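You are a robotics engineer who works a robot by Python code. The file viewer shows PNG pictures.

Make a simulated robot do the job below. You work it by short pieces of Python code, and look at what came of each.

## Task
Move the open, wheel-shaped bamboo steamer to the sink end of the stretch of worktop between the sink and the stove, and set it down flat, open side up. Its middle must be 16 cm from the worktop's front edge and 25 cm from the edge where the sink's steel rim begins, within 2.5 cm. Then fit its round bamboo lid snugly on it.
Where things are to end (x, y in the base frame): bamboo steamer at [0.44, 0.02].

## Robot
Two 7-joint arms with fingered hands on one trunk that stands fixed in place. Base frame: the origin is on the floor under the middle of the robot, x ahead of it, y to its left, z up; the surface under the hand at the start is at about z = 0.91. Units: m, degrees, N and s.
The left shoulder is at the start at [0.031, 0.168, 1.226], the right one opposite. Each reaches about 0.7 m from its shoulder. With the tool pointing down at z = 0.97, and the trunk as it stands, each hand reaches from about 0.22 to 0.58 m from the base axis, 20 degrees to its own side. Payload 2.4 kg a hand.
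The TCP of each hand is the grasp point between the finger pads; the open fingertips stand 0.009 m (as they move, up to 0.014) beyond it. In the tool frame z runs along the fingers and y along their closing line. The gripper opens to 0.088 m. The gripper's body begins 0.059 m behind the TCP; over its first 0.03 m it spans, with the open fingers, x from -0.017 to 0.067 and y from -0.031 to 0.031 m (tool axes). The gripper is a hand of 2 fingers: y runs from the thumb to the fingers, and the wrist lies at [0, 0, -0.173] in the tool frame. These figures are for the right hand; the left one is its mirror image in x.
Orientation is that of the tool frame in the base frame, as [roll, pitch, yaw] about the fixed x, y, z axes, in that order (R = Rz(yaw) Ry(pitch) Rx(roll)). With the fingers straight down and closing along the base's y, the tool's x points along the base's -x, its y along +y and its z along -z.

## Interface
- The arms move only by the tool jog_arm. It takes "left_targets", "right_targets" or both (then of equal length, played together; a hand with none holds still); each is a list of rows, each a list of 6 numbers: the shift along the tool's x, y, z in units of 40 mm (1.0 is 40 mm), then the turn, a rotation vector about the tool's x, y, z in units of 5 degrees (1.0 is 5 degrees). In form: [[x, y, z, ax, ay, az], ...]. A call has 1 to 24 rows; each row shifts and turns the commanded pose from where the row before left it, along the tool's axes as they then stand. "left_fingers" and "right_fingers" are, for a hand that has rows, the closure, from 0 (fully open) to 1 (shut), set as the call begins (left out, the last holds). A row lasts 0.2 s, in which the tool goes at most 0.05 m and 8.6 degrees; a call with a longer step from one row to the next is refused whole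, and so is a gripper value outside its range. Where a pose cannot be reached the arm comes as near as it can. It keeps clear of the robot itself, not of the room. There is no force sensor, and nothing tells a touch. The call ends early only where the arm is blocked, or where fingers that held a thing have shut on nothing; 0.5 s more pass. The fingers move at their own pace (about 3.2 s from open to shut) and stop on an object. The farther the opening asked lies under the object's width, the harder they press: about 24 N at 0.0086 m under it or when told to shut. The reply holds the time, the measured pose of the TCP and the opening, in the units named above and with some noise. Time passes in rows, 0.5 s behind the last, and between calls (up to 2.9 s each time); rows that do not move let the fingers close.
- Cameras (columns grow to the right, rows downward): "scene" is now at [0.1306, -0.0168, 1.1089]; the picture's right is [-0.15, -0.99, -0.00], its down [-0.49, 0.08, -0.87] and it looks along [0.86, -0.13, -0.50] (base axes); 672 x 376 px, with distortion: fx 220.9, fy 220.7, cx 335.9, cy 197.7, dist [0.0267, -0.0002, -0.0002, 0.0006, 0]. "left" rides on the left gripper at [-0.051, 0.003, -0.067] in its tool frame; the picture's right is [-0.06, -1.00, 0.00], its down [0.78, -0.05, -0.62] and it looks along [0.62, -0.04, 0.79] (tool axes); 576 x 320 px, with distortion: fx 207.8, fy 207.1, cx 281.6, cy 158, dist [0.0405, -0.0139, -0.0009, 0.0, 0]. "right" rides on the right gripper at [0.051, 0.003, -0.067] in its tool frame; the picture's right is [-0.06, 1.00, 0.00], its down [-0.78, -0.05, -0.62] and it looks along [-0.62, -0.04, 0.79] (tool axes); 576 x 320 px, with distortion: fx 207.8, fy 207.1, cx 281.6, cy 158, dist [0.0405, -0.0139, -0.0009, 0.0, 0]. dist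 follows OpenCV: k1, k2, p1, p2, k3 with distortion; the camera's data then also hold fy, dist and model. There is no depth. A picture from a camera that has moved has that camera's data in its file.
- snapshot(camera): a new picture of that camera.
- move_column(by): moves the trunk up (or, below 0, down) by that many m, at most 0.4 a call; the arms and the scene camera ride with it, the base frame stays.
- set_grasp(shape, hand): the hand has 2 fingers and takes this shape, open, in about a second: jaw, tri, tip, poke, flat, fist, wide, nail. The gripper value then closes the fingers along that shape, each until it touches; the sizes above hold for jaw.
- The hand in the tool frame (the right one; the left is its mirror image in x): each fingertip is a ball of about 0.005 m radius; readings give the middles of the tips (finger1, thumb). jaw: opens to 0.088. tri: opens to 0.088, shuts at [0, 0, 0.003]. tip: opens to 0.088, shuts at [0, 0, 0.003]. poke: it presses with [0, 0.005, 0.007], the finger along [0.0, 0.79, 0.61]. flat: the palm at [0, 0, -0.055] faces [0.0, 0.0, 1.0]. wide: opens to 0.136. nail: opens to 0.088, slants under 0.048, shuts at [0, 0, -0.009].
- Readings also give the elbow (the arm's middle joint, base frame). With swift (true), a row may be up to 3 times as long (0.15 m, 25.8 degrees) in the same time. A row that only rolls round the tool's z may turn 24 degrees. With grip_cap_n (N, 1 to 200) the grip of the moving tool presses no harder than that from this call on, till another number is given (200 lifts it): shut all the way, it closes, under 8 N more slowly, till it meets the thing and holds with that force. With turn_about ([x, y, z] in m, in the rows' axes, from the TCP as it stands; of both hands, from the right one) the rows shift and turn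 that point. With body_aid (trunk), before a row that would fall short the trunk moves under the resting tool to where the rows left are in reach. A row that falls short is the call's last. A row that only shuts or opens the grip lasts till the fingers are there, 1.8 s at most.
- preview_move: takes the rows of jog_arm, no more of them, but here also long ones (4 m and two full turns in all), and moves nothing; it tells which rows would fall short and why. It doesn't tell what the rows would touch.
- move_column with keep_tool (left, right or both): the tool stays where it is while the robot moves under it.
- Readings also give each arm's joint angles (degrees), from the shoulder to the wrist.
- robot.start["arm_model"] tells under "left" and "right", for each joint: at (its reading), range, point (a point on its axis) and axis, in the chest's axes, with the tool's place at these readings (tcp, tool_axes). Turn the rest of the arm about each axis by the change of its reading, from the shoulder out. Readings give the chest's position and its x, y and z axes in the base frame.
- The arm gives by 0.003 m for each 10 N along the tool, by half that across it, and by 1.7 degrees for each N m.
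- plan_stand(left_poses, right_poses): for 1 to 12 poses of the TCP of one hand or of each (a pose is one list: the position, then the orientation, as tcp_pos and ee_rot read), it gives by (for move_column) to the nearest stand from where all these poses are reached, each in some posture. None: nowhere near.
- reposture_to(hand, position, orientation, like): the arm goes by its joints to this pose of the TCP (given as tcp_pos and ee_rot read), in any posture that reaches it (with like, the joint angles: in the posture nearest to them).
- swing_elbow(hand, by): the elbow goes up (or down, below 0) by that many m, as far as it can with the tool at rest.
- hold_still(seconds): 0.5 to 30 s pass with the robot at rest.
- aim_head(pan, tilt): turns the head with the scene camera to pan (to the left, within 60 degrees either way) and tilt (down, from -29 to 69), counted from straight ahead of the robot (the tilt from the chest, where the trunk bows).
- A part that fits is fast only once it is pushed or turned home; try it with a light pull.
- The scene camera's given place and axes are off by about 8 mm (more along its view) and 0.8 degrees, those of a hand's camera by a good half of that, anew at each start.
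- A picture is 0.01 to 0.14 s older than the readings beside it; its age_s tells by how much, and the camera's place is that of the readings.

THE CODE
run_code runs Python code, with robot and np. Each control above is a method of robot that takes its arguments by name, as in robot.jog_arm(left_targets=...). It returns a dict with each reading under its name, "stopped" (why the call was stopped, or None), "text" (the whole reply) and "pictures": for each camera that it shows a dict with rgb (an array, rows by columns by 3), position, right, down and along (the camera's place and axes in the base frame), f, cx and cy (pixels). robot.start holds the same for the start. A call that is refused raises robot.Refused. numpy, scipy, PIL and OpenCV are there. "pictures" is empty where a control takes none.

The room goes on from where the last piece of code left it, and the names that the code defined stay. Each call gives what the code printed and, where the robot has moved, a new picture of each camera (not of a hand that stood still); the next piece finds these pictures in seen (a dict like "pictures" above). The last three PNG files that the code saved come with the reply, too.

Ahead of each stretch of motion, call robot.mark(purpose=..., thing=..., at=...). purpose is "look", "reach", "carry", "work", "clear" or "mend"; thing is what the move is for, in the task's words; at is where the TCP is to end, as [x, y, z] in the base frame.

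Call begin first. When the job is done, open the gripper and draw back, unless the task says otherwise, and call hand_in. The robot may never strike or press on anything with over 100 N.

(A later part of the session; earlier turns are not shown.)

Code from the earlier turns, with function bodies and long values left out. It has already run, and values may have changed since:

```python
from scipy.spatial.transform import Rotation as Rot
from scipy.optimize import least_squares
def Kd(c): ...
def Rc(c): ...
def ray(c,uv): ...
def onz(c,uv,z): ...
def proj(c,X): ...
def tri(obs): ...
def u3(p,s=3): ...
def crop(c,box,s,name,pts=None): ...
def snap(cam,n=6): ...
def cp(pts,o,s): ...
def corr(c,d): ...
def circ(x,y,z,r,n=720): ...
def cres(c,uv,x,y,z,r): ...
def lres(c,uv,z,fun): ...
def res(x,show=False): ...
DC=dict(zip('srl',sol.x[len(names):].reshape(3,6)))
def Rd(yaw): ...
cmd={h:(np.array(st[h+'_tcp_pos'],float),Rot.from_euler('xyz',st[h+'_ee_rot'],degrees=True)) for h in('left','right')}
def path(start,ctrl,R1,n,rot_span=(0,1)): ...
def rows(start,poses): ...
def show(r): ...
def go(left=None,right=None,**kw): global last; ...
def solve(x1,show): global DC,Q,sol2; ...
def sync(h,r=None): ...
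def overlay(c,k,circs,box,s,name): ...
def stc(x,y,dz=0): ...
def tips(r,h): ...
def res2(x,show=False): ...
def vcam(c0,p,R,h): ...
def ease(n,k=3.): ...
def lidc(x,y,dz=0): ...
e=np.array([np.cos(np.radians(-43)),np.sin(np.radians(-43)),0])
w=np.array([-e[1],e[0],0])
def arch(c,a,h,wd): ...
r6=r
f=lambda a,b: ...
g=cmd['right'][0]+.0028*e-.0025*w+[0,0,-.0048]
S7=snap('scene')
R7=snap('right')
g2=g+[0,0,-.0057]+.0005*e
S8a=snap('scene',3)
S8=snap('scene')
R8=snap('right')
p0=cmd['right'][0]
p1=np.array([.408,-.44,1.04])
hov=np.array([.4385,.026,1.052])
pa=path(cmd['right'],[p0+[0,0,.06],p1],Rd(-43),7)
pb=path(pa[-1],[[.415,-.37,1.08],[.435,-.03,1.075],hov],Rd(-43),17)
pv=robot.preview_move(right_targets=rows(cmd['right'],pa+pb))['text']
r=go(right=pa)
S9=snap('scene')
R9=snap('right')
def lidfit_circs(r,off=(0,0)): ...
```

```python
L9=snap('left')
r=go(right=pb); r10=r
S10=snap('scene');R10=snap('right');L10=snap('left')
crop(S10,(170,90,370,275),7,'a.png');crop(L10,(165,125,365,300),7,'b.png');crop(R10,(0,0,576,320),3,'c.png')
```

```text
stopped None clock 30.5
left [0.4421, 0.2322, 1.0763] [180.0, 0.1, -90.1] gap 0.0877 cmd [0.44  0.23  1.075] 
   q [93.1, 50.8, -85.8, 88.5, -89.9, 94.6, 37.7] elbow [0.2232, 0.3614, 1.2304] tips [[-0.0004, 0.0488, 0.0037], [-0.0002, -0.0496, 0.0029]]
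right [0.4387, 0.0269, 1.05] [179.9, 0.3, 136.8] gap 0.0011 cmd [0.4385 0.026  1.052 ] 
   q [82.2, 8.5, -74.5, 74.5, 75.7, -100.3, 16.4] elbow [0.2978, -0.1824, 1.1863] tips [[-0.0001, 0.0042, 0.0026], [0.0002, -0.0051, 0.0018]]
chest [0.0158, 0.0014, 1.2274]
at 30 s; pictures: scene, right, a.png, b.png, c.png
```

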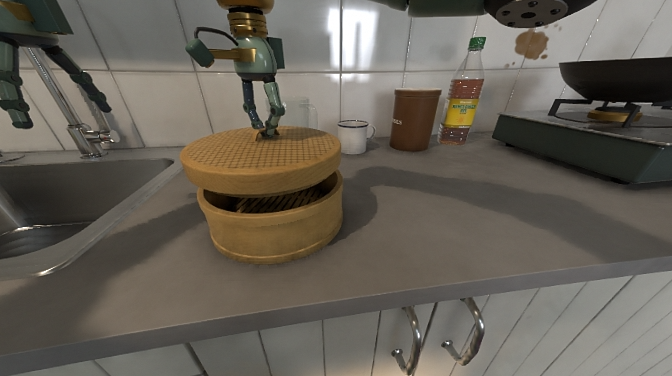

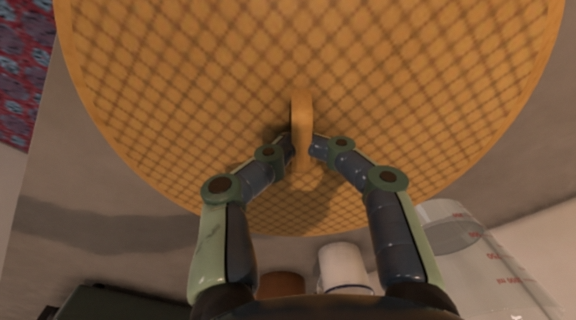

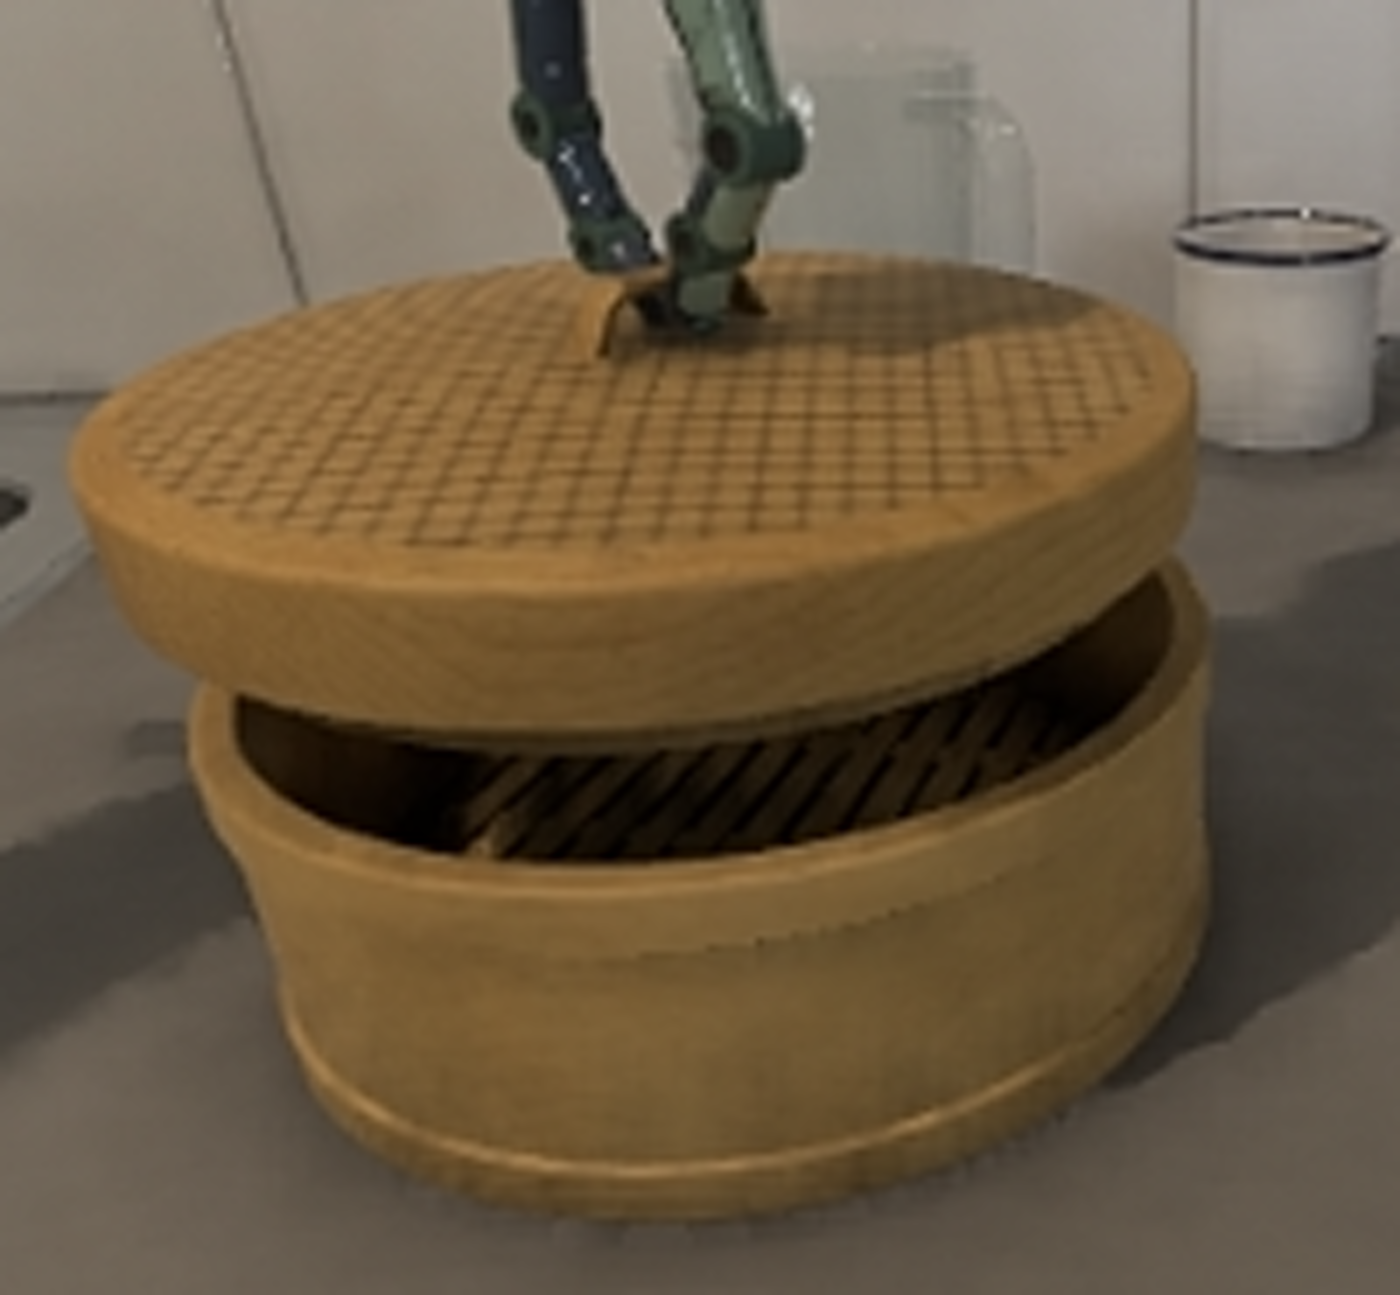

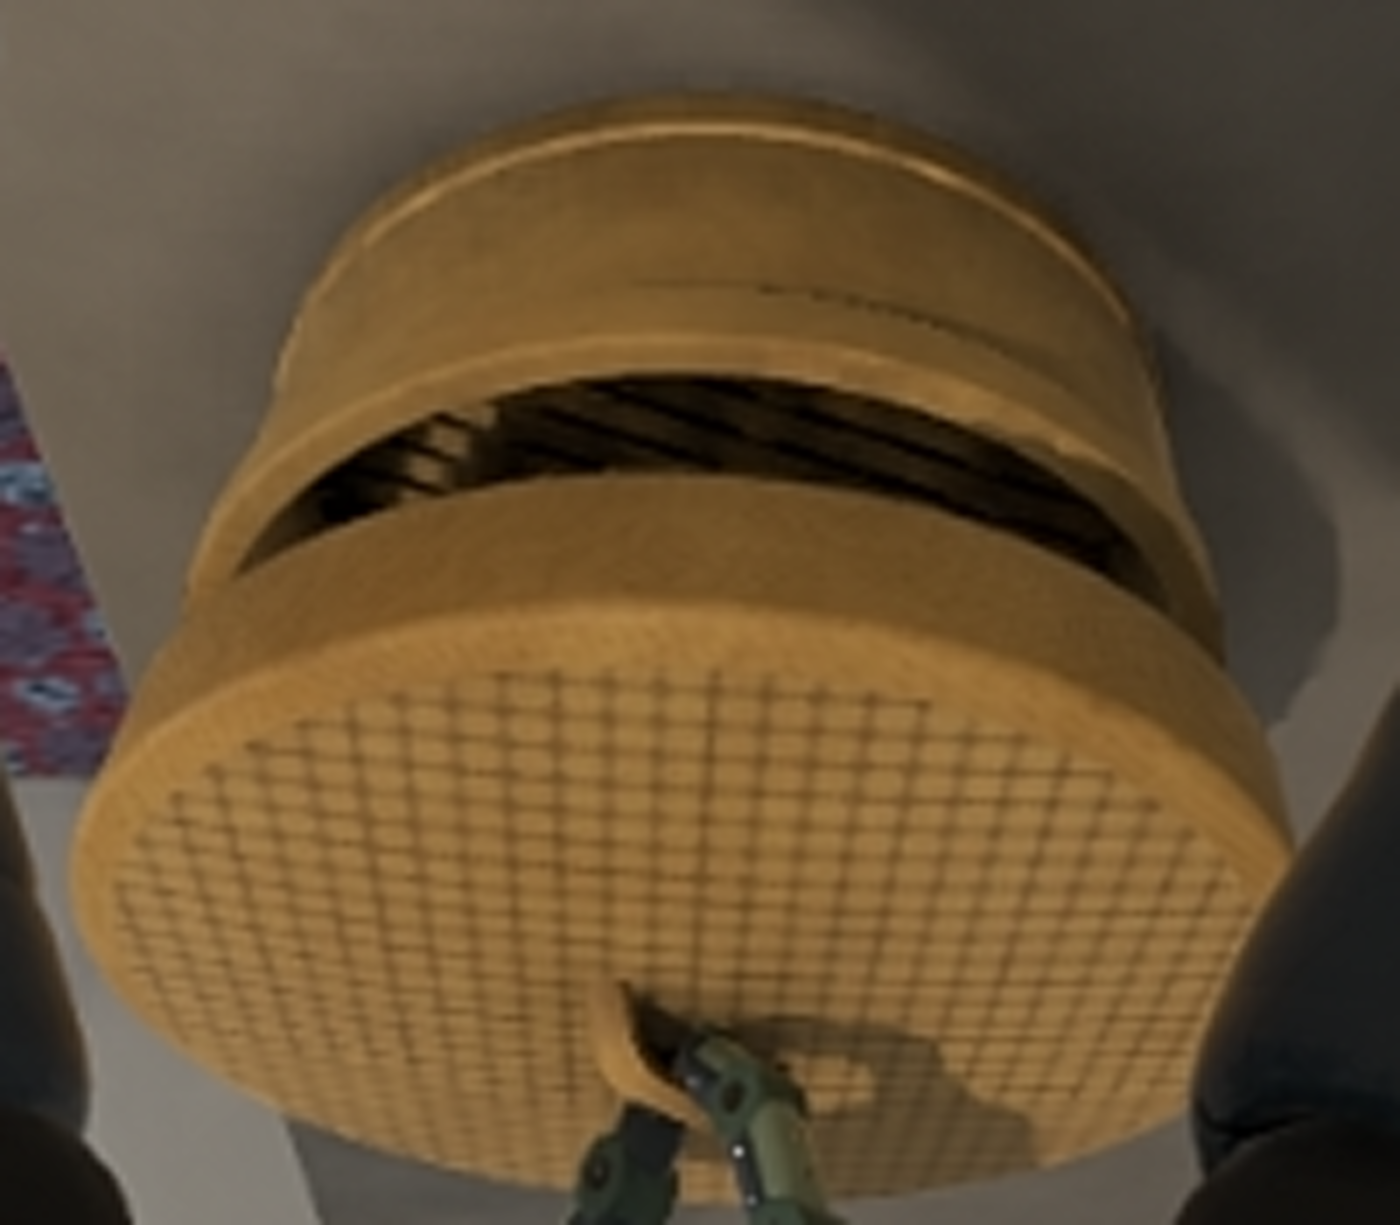

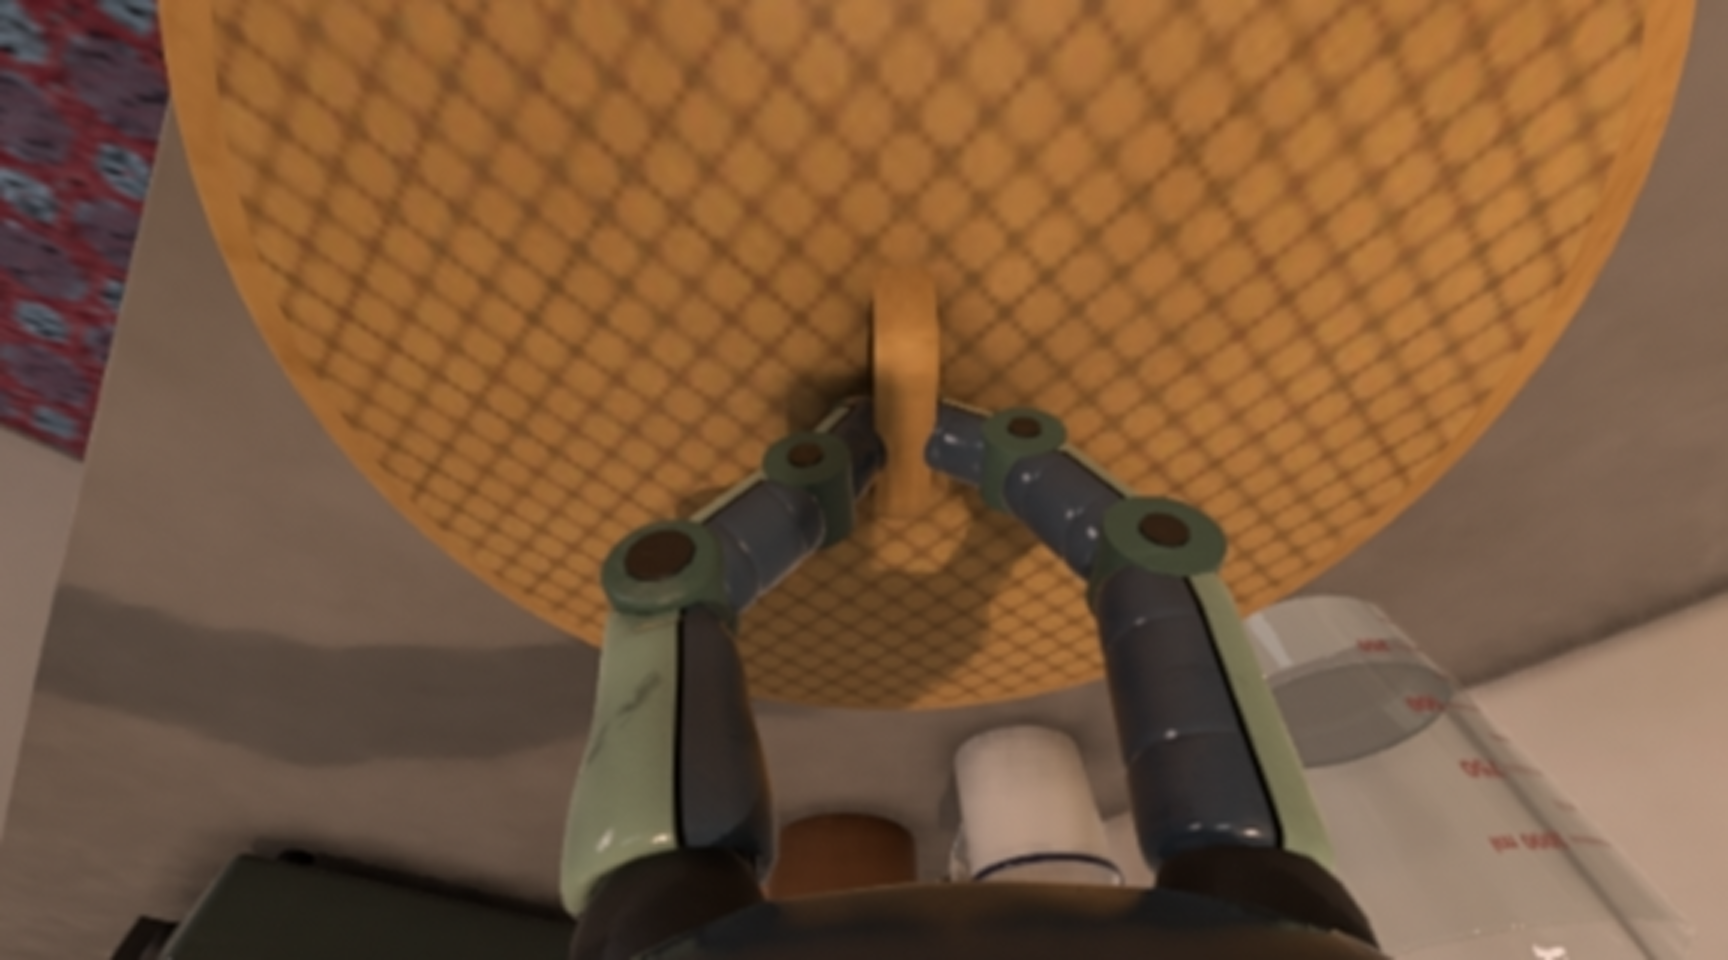

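```python
def cres3(c,uv,cen,n,r):
    def f(u):
        d=ray(c,u); p=np.array(c['position']); X=p+d*(((cen-p)@n)/(d@n))[:,None]; return np.linalg.norm(X-cen,axis=1)-r
    d=f(uv); gx=(f(uv+[.1,0])-d)/.1; gy=(f(uv+[0,.1])-d)/.1
    return d/np.hypot(gx,gy)
so,lo=(170,90),(165,125)
O10={'s':(S10,{'si':cp([(234,725),(260,778),(330,823),(450,856),(600,865),(750,853),(900,818),(1030,768),(1120,712),(1173,625),(1160,575)],so,7),
'so':cp([(188,740),(1212,625),(600,897),(400,884),(800,880),(1000,818)],so,7),
'sb':cp([(660,1220),(500,1205),(850,1198),(1000,1140),(1150,1030),(370,1150)],so,7),
'lt':cp([(70,465),(100,400),(200,342),(350,292),(500,266),(850,252),(1000,270),(1120,308),(1195,385),(1000,527),(800,572),(600,592),(400,590),(250,570),(130,527)],so,7),
'lb':cp([(130,625),(200,675),(300,708),(450,732),(600,733),(750,718),(900,682),(1050,627),(1150,570)],so,7),
'pl':cp([(450,750),(600,757),(750,744),(900,707),(1000,668)],so,7)}),
'l':(L10,{'si':cp([(245,560),(310,482),(400,428),(550,385),(700,373),(850,388),(1000,437),(1100,505),(1160,590)],lo,7),
'so':cp([(188,590),(230,510),(330,422),(500,355),(700,335),(850,348),(1000,395),(1130,475),(1215,590)],lo,7),
'sb':cp([(720,90),(550,118),(900,120),(400,192),(1050,210)],lo,7),
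'lb':cp([(240,575),(350,522),(500,485),(680,473),(850,487),(1000,525),(1120,585),(1220,662)],lo,7),
'lt':cp([(70,870),(100,780),(200,700),(350,637),(500,607),(680,602),(850,622),(1000,665),(1150,740),(1260,830),(100,965),(200,1060),(350,1140),(520,1187),(700,1203),(880,1195),(1050,1162),(1170,1115)],lo,7)})}
N3=['sx','sy','sz','ro','ri','H','dx','dy','dz','nx','ny','lrt','lrb','lh','pr']
def relfit(O,dz0,verbose=True):
    def res(x,show=False):
        q=dict(zip(N3,x)); d={'s':x[15:21],'l':x[21:27]}; out=[]
        s=np.array([q['sx'],q['sy'],q['sz']]); Z=np.array([0,0,1.]); n=np.array([q['nx'],q['ny'],1]); n/=np.linalg.norm(n); l=s+[q['dx'],q['dy'],q['dz']]
        M={'si':(s,Z,q['ri']),'so':(s,Z,q['ro']),'sb':(s-Z*q['H'],Z,q['ro']),'lb':(l,n,q['lrb']),'lt':(l+n*q['lh'],n,q['lrt']),'pl':(l-n*.009,n,q['pr'])}
        for k,(c,ob) in O.items():
            c=corr(corr(c,DC[k]),d[k])
            for w_,uv in ob.items():
                r=cres3(c,uv,*M[w_]); out.append(r/.4)
                if show: print(k,w_,r.round(1))
        for k in d: out.append(d[k]/np.r_[[.002]*3,[np.radians(.25)]*3])
        out.append([(q['ro']-.099)/.0007,(q['lrb']-q['ro'])/.001,(q['lrt']-q['lrb'])/.001,(q['pr']-.09)/.005,(q['ri']-.0915)/.002,(q['lh']-.022)/.002,(q['H']-.071)/.002])
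        return np.concatenate(out)
    x0=np.r_[.4385,.027,.983,.099,.0915,.071,0,0,dz0,0,0,.098,.098,.022,.09,np.zeros(12)]
    s=least_squares(res,x0,x_scale=.01,loss='soft_l1'); res(s.x,verbose)
    sd=np.sqrt(np.diag(np.linalg.inv(s.jac.T@s.jac)))
    print([(a,round(float(b),4),round(float(c),4)) for a,b,c in zip(N3,s.x,sd)]); print(s.x[15:])
    return dict(zip(N3,s.x)),s
q10,s10=relfit(O10,.03)
```

```text
s si [ 0.2  0.3  0.1  0.  -0.2 -0.3 -0.6 -0.6 -0.1  0.1 -0. ]
s so [-0.3  0.2  0.3  0.6  0.8  0.2]
s sb [-0.2  0.   0.3 -0.1  0.   0.3]
s lt [-0.2  0.1 -0.   0.4  0.1 -0.  -0.1 -0.4  0.3  0.4  0.1 -0.  -0.1 -0.1
 -0.5]
s lb [-0.2 -0.2 -0.2  0.3  0.3  0.2 -0.6 -0.8  0. ]
s pl [ 0.1  0.3  0.4 -0.3 -0.6]
l si [ 0.5  0.4  0.1 -0.4 -0.4  0.   0.3  0.1 -0.8]
l so [ 0.  -0.5 -0.4 -0.3 -0.2  0.3  0.3  0.3  0.1]
l sb [ 0.2 -0.6  0.3 -0.4 -0.7]
l lb [-0.  -0.3 -0.5 -0.3  0.3  0.8  0.5  1. ]
l lt [ 0.2  0.6 -0.1  0.2  0.5  0.3  0.2 -0.5 -1.3 -0.7 -0.1 -0.4  0.4  0.7
  0.1 -0.2 -0.2  0. ]
[('sx', 0.4378, 0.002), ('sy', 0.0265, 0.0021), ('sz', 0.9808, 0.0025), ('ro', 0.0993, 0.0006), ('ri', 0.0915, 0.0005), ('H', 0.07, 0.0007), ('dx', 0.0006, 0.0004), ('dy', 0.0032, 0.0003), ('dz', 0.03, 0.0006), ('nx', -0.0198, 0.0037), ('ny', -0.0127, 0.0041), ('lrt', 0.0983, 0.0006), ('lrb', 0.0988, 0.0007), ('lh', 0.0217, 0.0005), ('pr', 0.0903, 0.001)]
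[-0.0007  0.0019  0.0009  0.0037 -0.0009  0.0053 -0.0002  0.0023 -0.001
 -0.0109 -0.0022 -0.0019]
at 30 s; pictures: none, as the robot has not moved
```

```python
n=np.array([q10['nx'],q10['ny'],1]);n/=np.linalg.norm(n)
dR=Rot.from_rotvec(np.cross(n,[0,0,1])); off=np.array([0,0,-.037])
p,R=cmd['right']; p2=p+off-dR.apply(off)+[-q10['dx'],-q10['dy'],-.017]
r=go(right=path(cmd['right'],[p2],dR*R,3)); r11=r
S11=snap('scene');L11=snap('left')
crop(S11,(170,90,370,275),7,'a.png');crop(L11,(165,125,365,300),7,'b.png')
```

```text
stopped None clock 32.1
left [0.4421, 0.2322, 1.0763] [180.0, 0.1, -90.1] gap 0.0877 cmd [0.44  0.23  1.075] 
   q [93.1, 50.8, -85.8, 88.5, -89.9, 94.6, 37.7] elbow [0.2232, 0.3614, 1.2304] tips [[-0.0004, 0.0488, 0.0037], [-0.0002, -0.0496, 0.0029]]
right [0.4405, 0.0226, 1.0331] [-178.8, -0.4, 136.9] gap 0.0011 cmd [0.4386 0.0233 1.035 ] 
   q [81.3, 8.9, -76.5, 72.9, 76.5, -98.8, 15.0] elbow [0.2988, -0.1844, 1.1826] tips [[-0.0001, 0.0042, 0.0026], [0.0002, -0.0051, 0.0018]]
chest [0.0159, 0.0013, 1.2272]
at 32 s; pictures: scene, right, a.png, b.png
```

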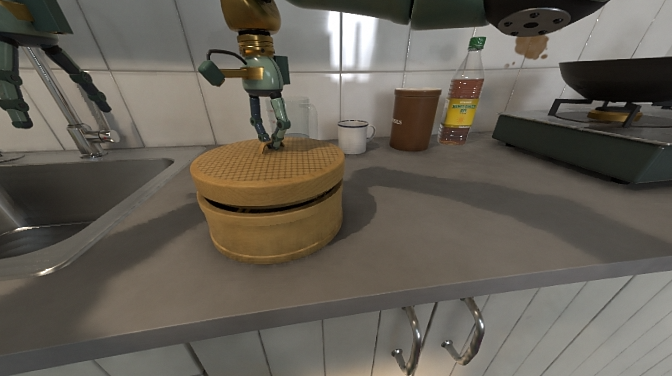

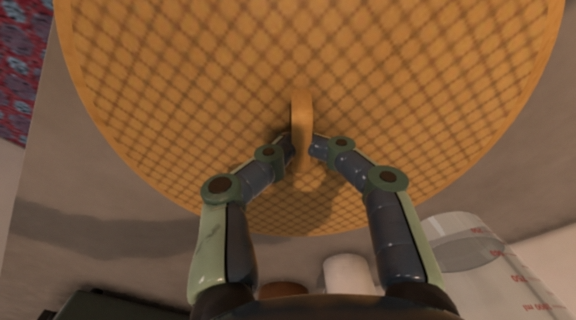

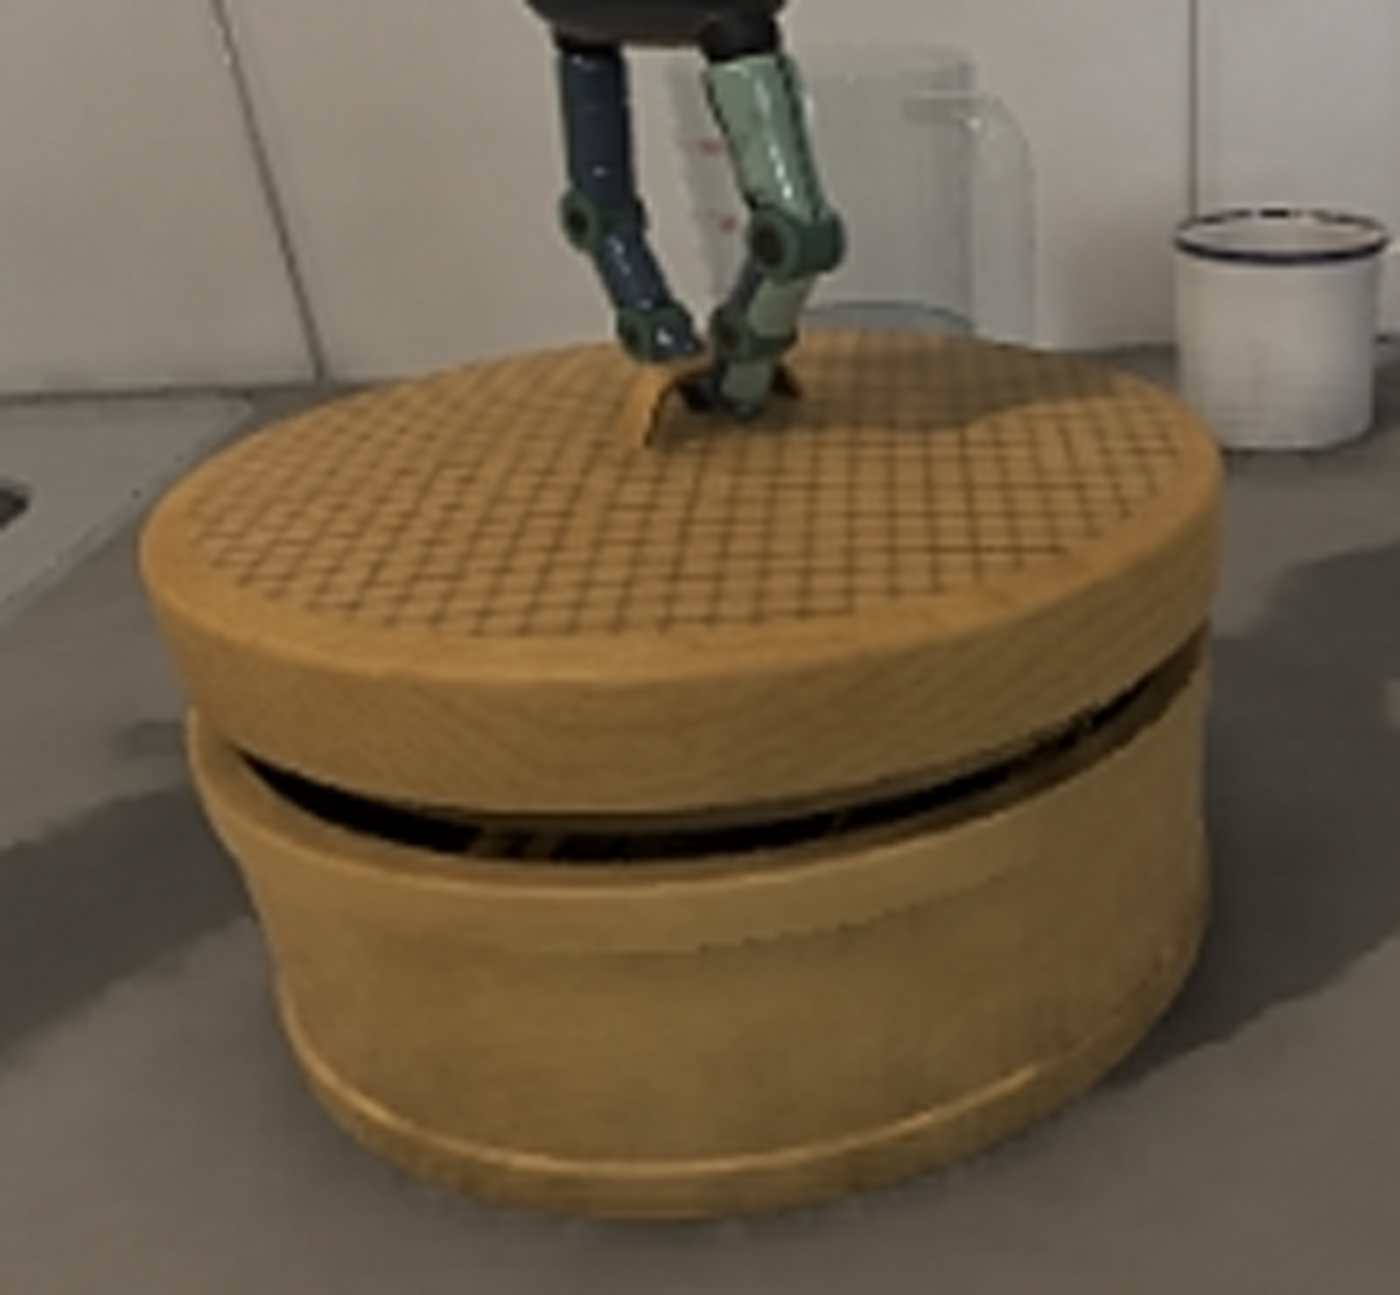

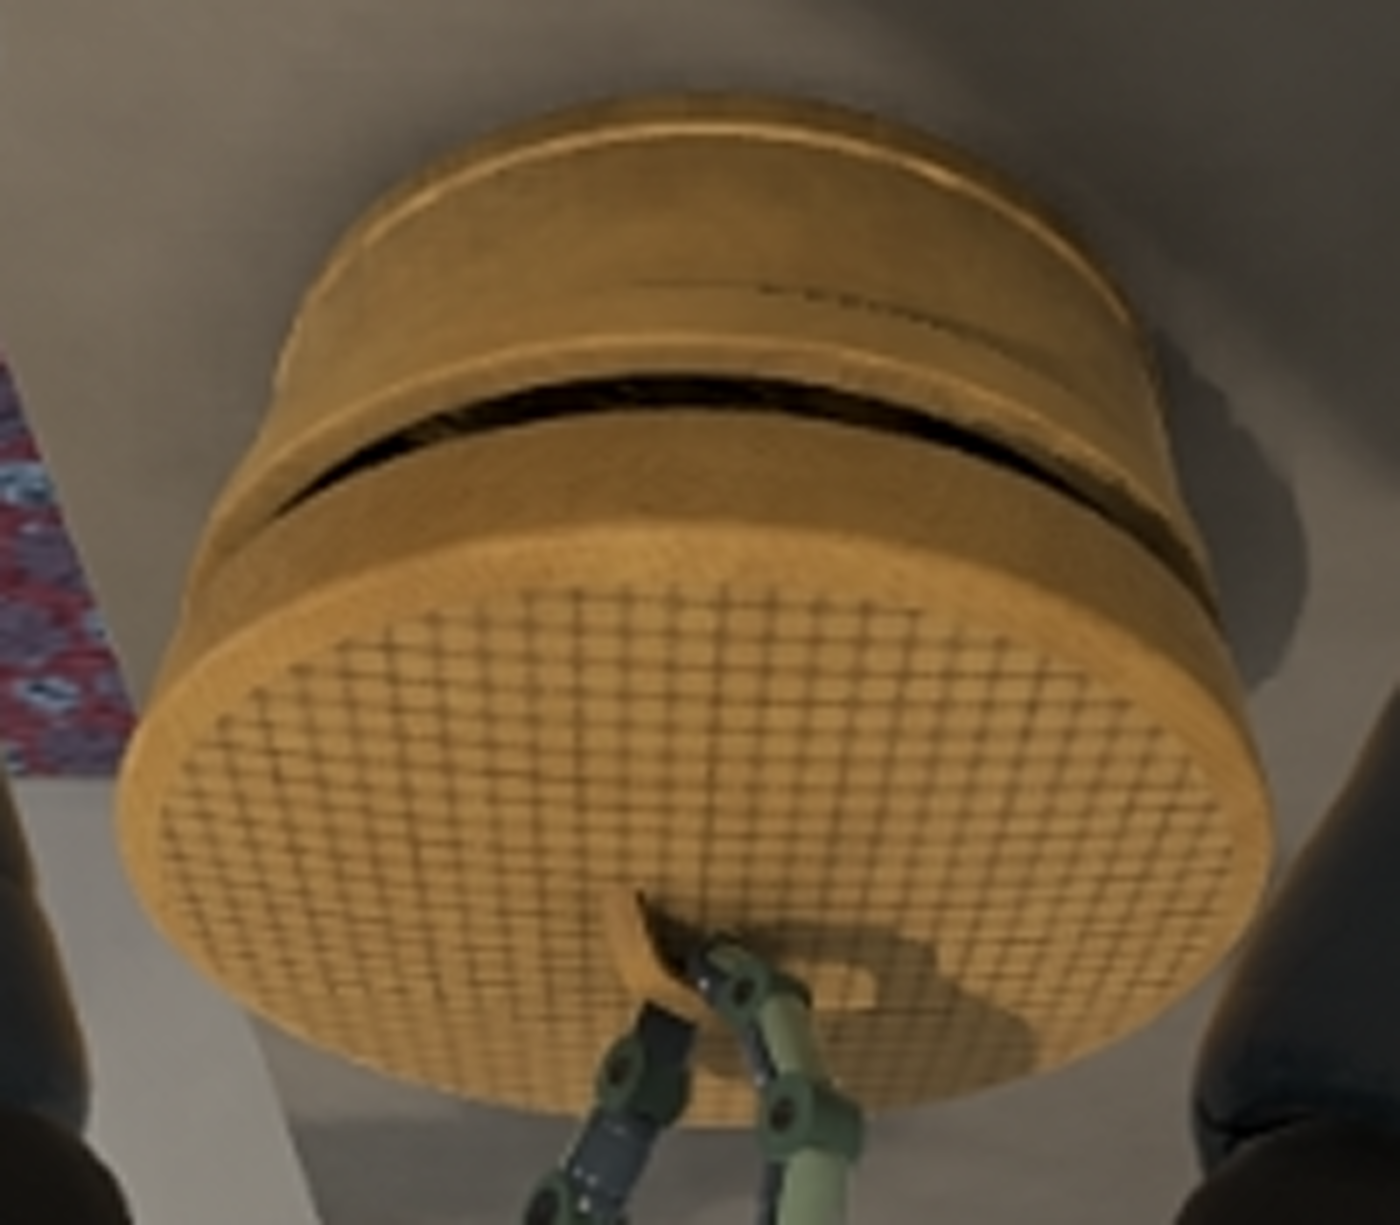

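```python
keep=lambda k:{w_:O10[k][1][w_] for w_ in('si','so','sb')}
O11={'s':(S11,dict(keep('s'),lt=cp([(139,550),(170,490),(270,425),(400,378),(550,347),(870,329),(1020,345),(1130,378),(1200,425),(1224,470),(1000,622),(800,665),(600,682),(400,678),(250,645)],so,7),
 lb=cp([(240,748),(330,785),(450,808),(600,815),(750,803),(900,772),(1050,720),(1150,665)],so,7),
 pl=cp([(450,822),(600,833),(750,824),(900,794),(1000,760)],so,7))),
'l':(L11,dict(keep('l'),lb=cp([(275,520),(380,465),(520,424),(700,407),(850,420),(1000,463),(1120,528),(1200,605)],lo,7),
 lt=cp([(117,810),(145,715),(230,635),(350,575),(500,535),(700,523),(850,540),(1000,585),(1150,670),(1240,760),(1273,850),(1240,930),(1150,1010),(1030,1075),(900,1112),(720,1127),(500,1103),(350,1055),(230,990),(150,905)],lo,7)))}
q11,s11=relfit(O11,.013)
```

```text
s si [ 0.2  0.2  0.  -0.  -0.2 -0.3 -0.6 -0.5 -0.1  0.1  0. ]
s so [-0.3  0.2  0.3  0.5  0.9  0.2]
s sb [-0.2  0.   0.3 -0.1 -0.   0.2]
s lt [-0.1 -0.2  0.1  0.3  0.2 -0.  -0.  -0.3 -0.3  1.3  0.5 -0.  -0.3  0.2
 -0.1]
s lb [-0.2 -0.1  0.   0.2  0.1 -0.2 -0.4 -0.1]
s pl [ 0.1 -0.1  0.   0.  -0. ]
l si [ 0.5  0.4  0.1 -0.4 -0.3  0.1  0.4  0.1 -0.8]
l so [ 0.  -0.5 -0.4 -0.2 -0.2  0.3  0.3  0.2  0.1]
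l sb [ 0.2 -0.6  0.3 -0.5 -0.8]
l lb [-0.4 -0.5 -0.3  0.2  0.6  0.6  0.5  0.4]
l lt [ 0.3  0.5  0.1  0.1  0.3  0.2 -0.1 -0.9 -1.8 -0.9  0.7 -0.2 -1.1 -0.2
  0.4  0.4  0.2 -0.1 -0.  -0.3]
[('sx', 0.4379, 0.0019), ('sy', 0.0264, 0.002), ('sz', 0.9812, 0.0024), ('ro', 0.0993, 0.0006), ('ri', 0.0915, 0.0005), ('H', 0.0698, 0.0007), ('dx', 0.0004, 0.0003), ('dy', -0.0018, 0.0004), ('dz', 0.0136, 0.0006), ('nx', 0.0038, 0.0036), ('ny', -0.0048, 0.0038), ('lrt', 0.0982, 0.0006), ('lrb', 0.099, 0.0008), ('lh', 0.0212, 0.0005), ('pr', 0.0903, 0.001)]
[-0.0006  0.0019  0.0008  0.0019 -0.0005  0.0032 -0.0001  0.0021 -0.0009
 -0.0087 -0.0019 -0.0014]
at 32 s; pictures: none, as the robot has not moved
```

```python
p,R=cmd['right']; a=p+[-.0005,.0015,0]
r=go(right=[(a+[0,0,-.002],R),(a+[0,0,-.005],R),(a+[0,0,-.009],R)]); r12=r
S12=snap('scene');L12=snap('left')
crop(S12,(170,90,370,275),7,'a.png');crop(L12,(165,125,365,300),7,'b.png')
```

```text
stopped None clock 33.0
left [0.4421, 0.2323, 1.0762] [180.0, 0.1, -90.1] gap 0.0877 cmd [0.44  0.23  1.075] 
   q [93.1, 50.8, -85.8, 88.5, -89.9, 94.6, 37.7] elbow [0.2232, 0.3614, 1.2304] tips [[-0.0004, 0.0488, 0.0037], [-0.0002, -0.0496, 0.0029]]
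right [0.4396, 0.0233, 1.0232] [-178.7, -0.5, 136.8] gap 0.0011 cmd [0.4381 0.0248 1.026 ] 
   q [80.3, 8.6, -77.0, 72.6, 75.7, -97.9, 15.0] elbow [0.2964, -0.1818, 1.1767] tips [[-0.0001, 0.0042, 0.0026], [0.0002, -0.0051, 0.0018]]
chest [0.0159, 0.0014, 1.2272]
at 33 s; pictures: scene, right, a.png, b.png
```

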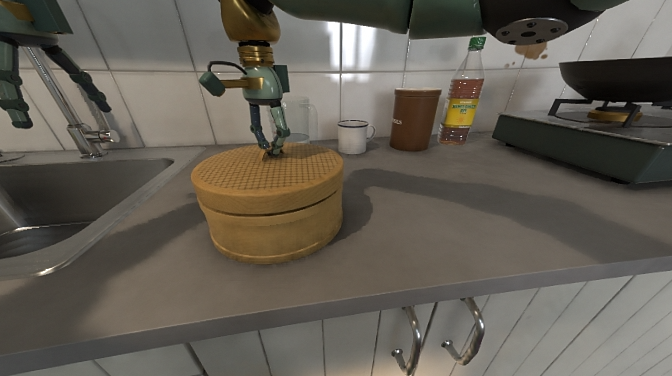

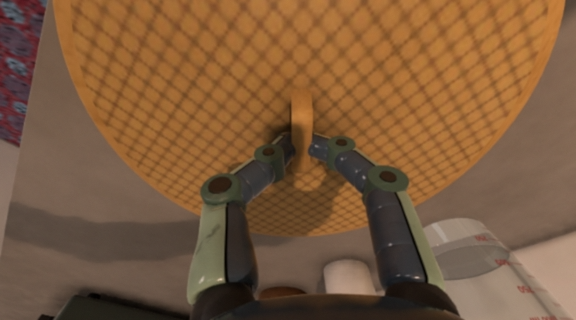

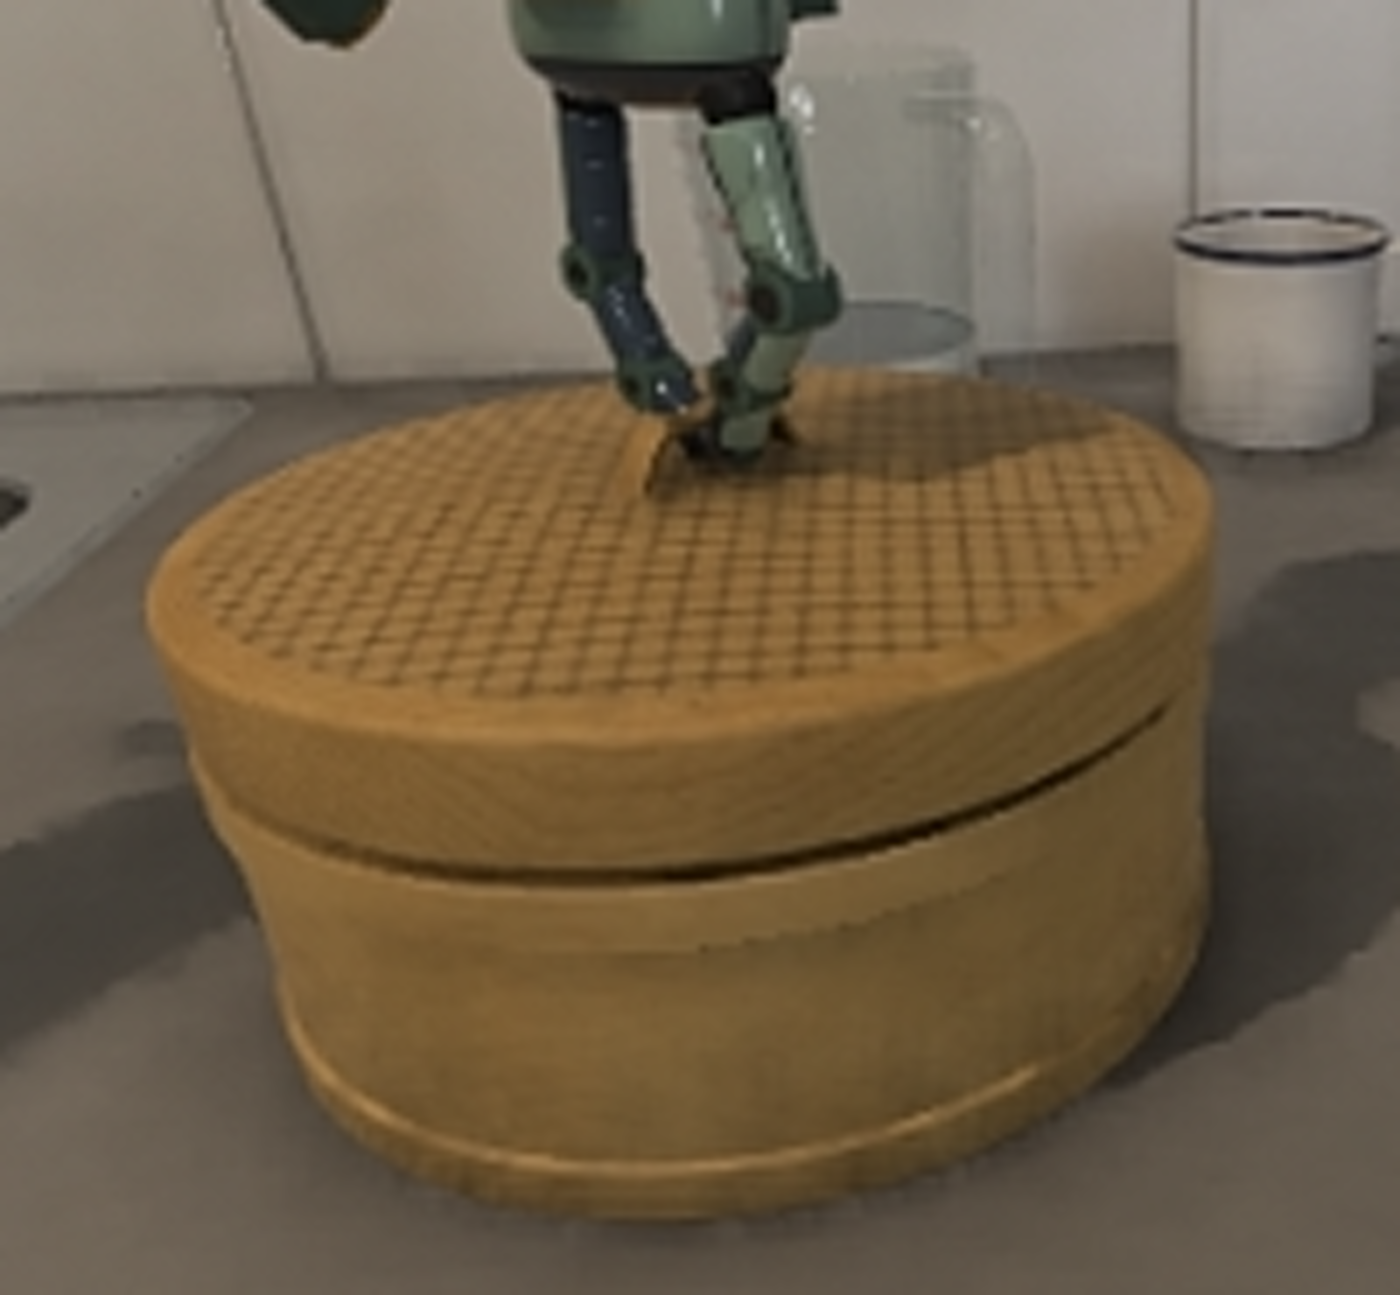

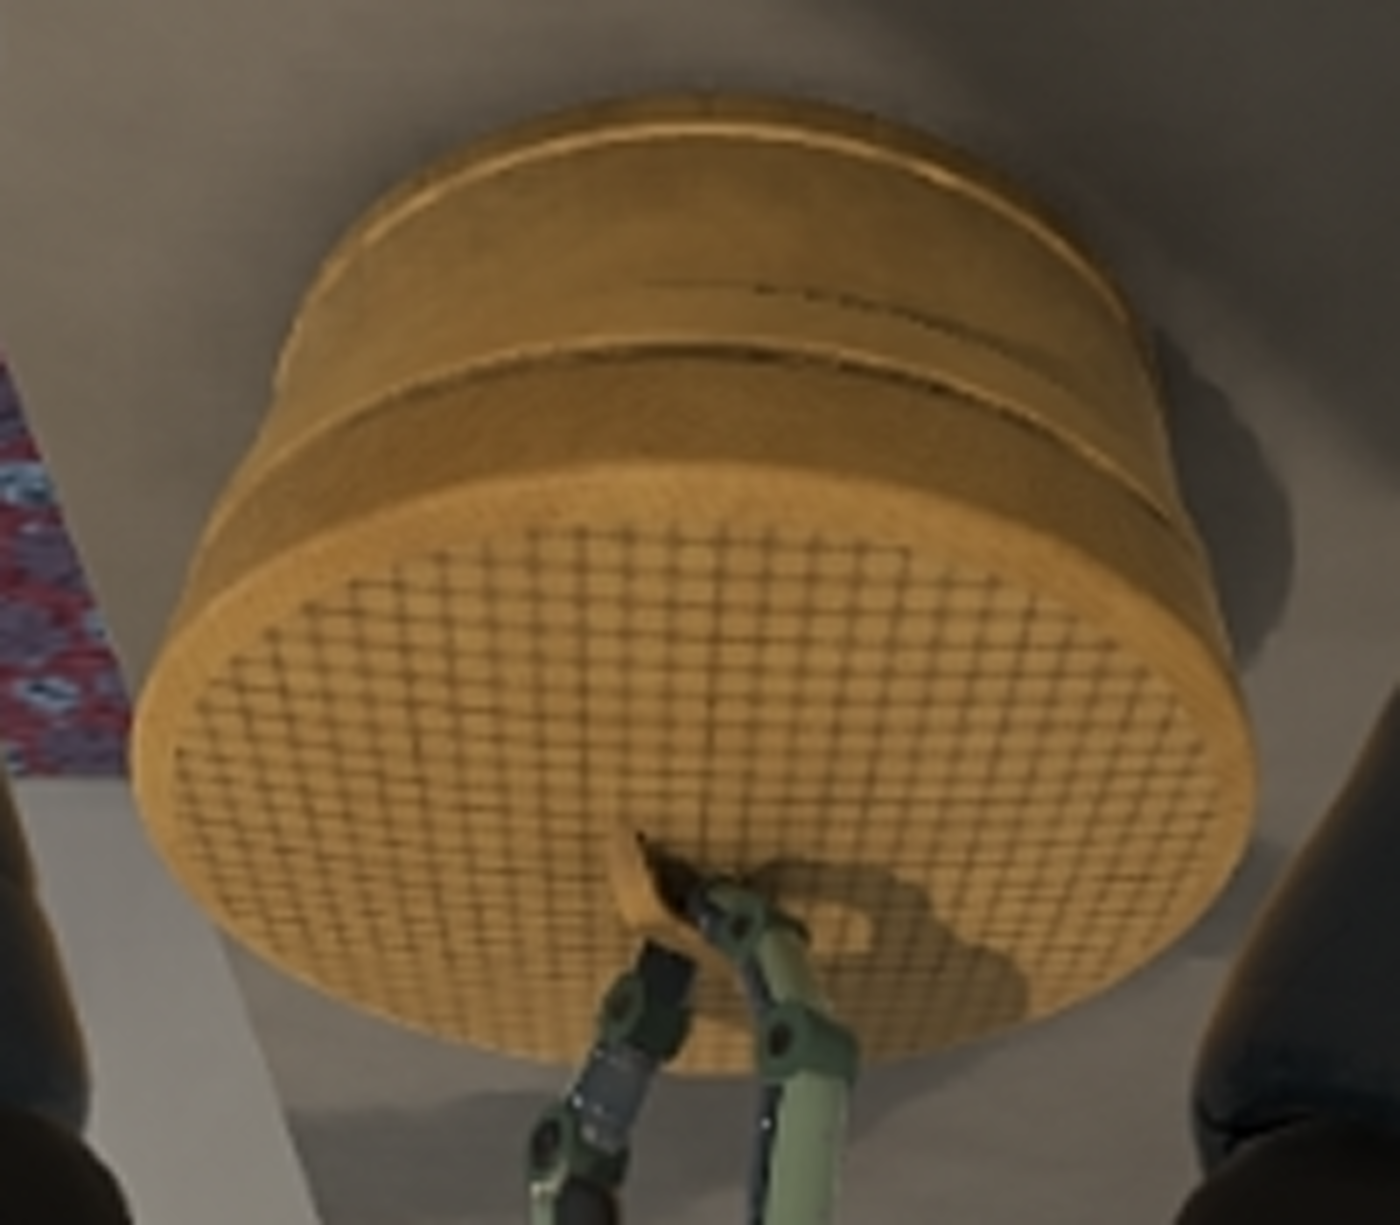

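```python
p,R=cmd['right']; seat=p+[0,0,-.0035]
robot.mark(purpose='work',thing='bamboo lid',at=[.4395,.0235,1.018])
r=go(right=[(p+[0,0,-d_],R) for d_ in(.003,.006,.009,.012,.012)]); r13=r
S13=snap('scene');L13=snap('left')
crop(S13,(170,90,370,275),7,'a.png');crop(L13,(165,125,365,300),7,'b.png')
```

```text
stopped None clock 34.3
left [0.4405, 0.2314, 1.0754] [180.0, 0.1, -90.1] gap 0.0877 cmd [0.44  0.23  1.075] 
   q [93.0, 50.5, -85.9, 87.9, -90.0, 94.5, 37.4] elbow [0.2275, 0.3595, 1.2309] tips [[-0.0004, 0.0488, 0.0037], [-0.0002, -0.0496, 0.0029]]
right [0.4396, 0.0239, 1.0213] [-178.8, -0.3, 136.9] gap 0.0032 cmd [0.4381 0.0248 1.014 ] 
   q [80.0, 8.3, -77.0, 71.8, 75.2, -97.3, 14.3] elbow [0.2947, -0.1782, 1.1735] tips [[-0.0002, 0.0046, 0.002], [0.0, -0.004, 0.0021]]
chest [0.0148, 0.0007, 1.2274]
at 34 s; pictures: scene, a.png, b.png
```

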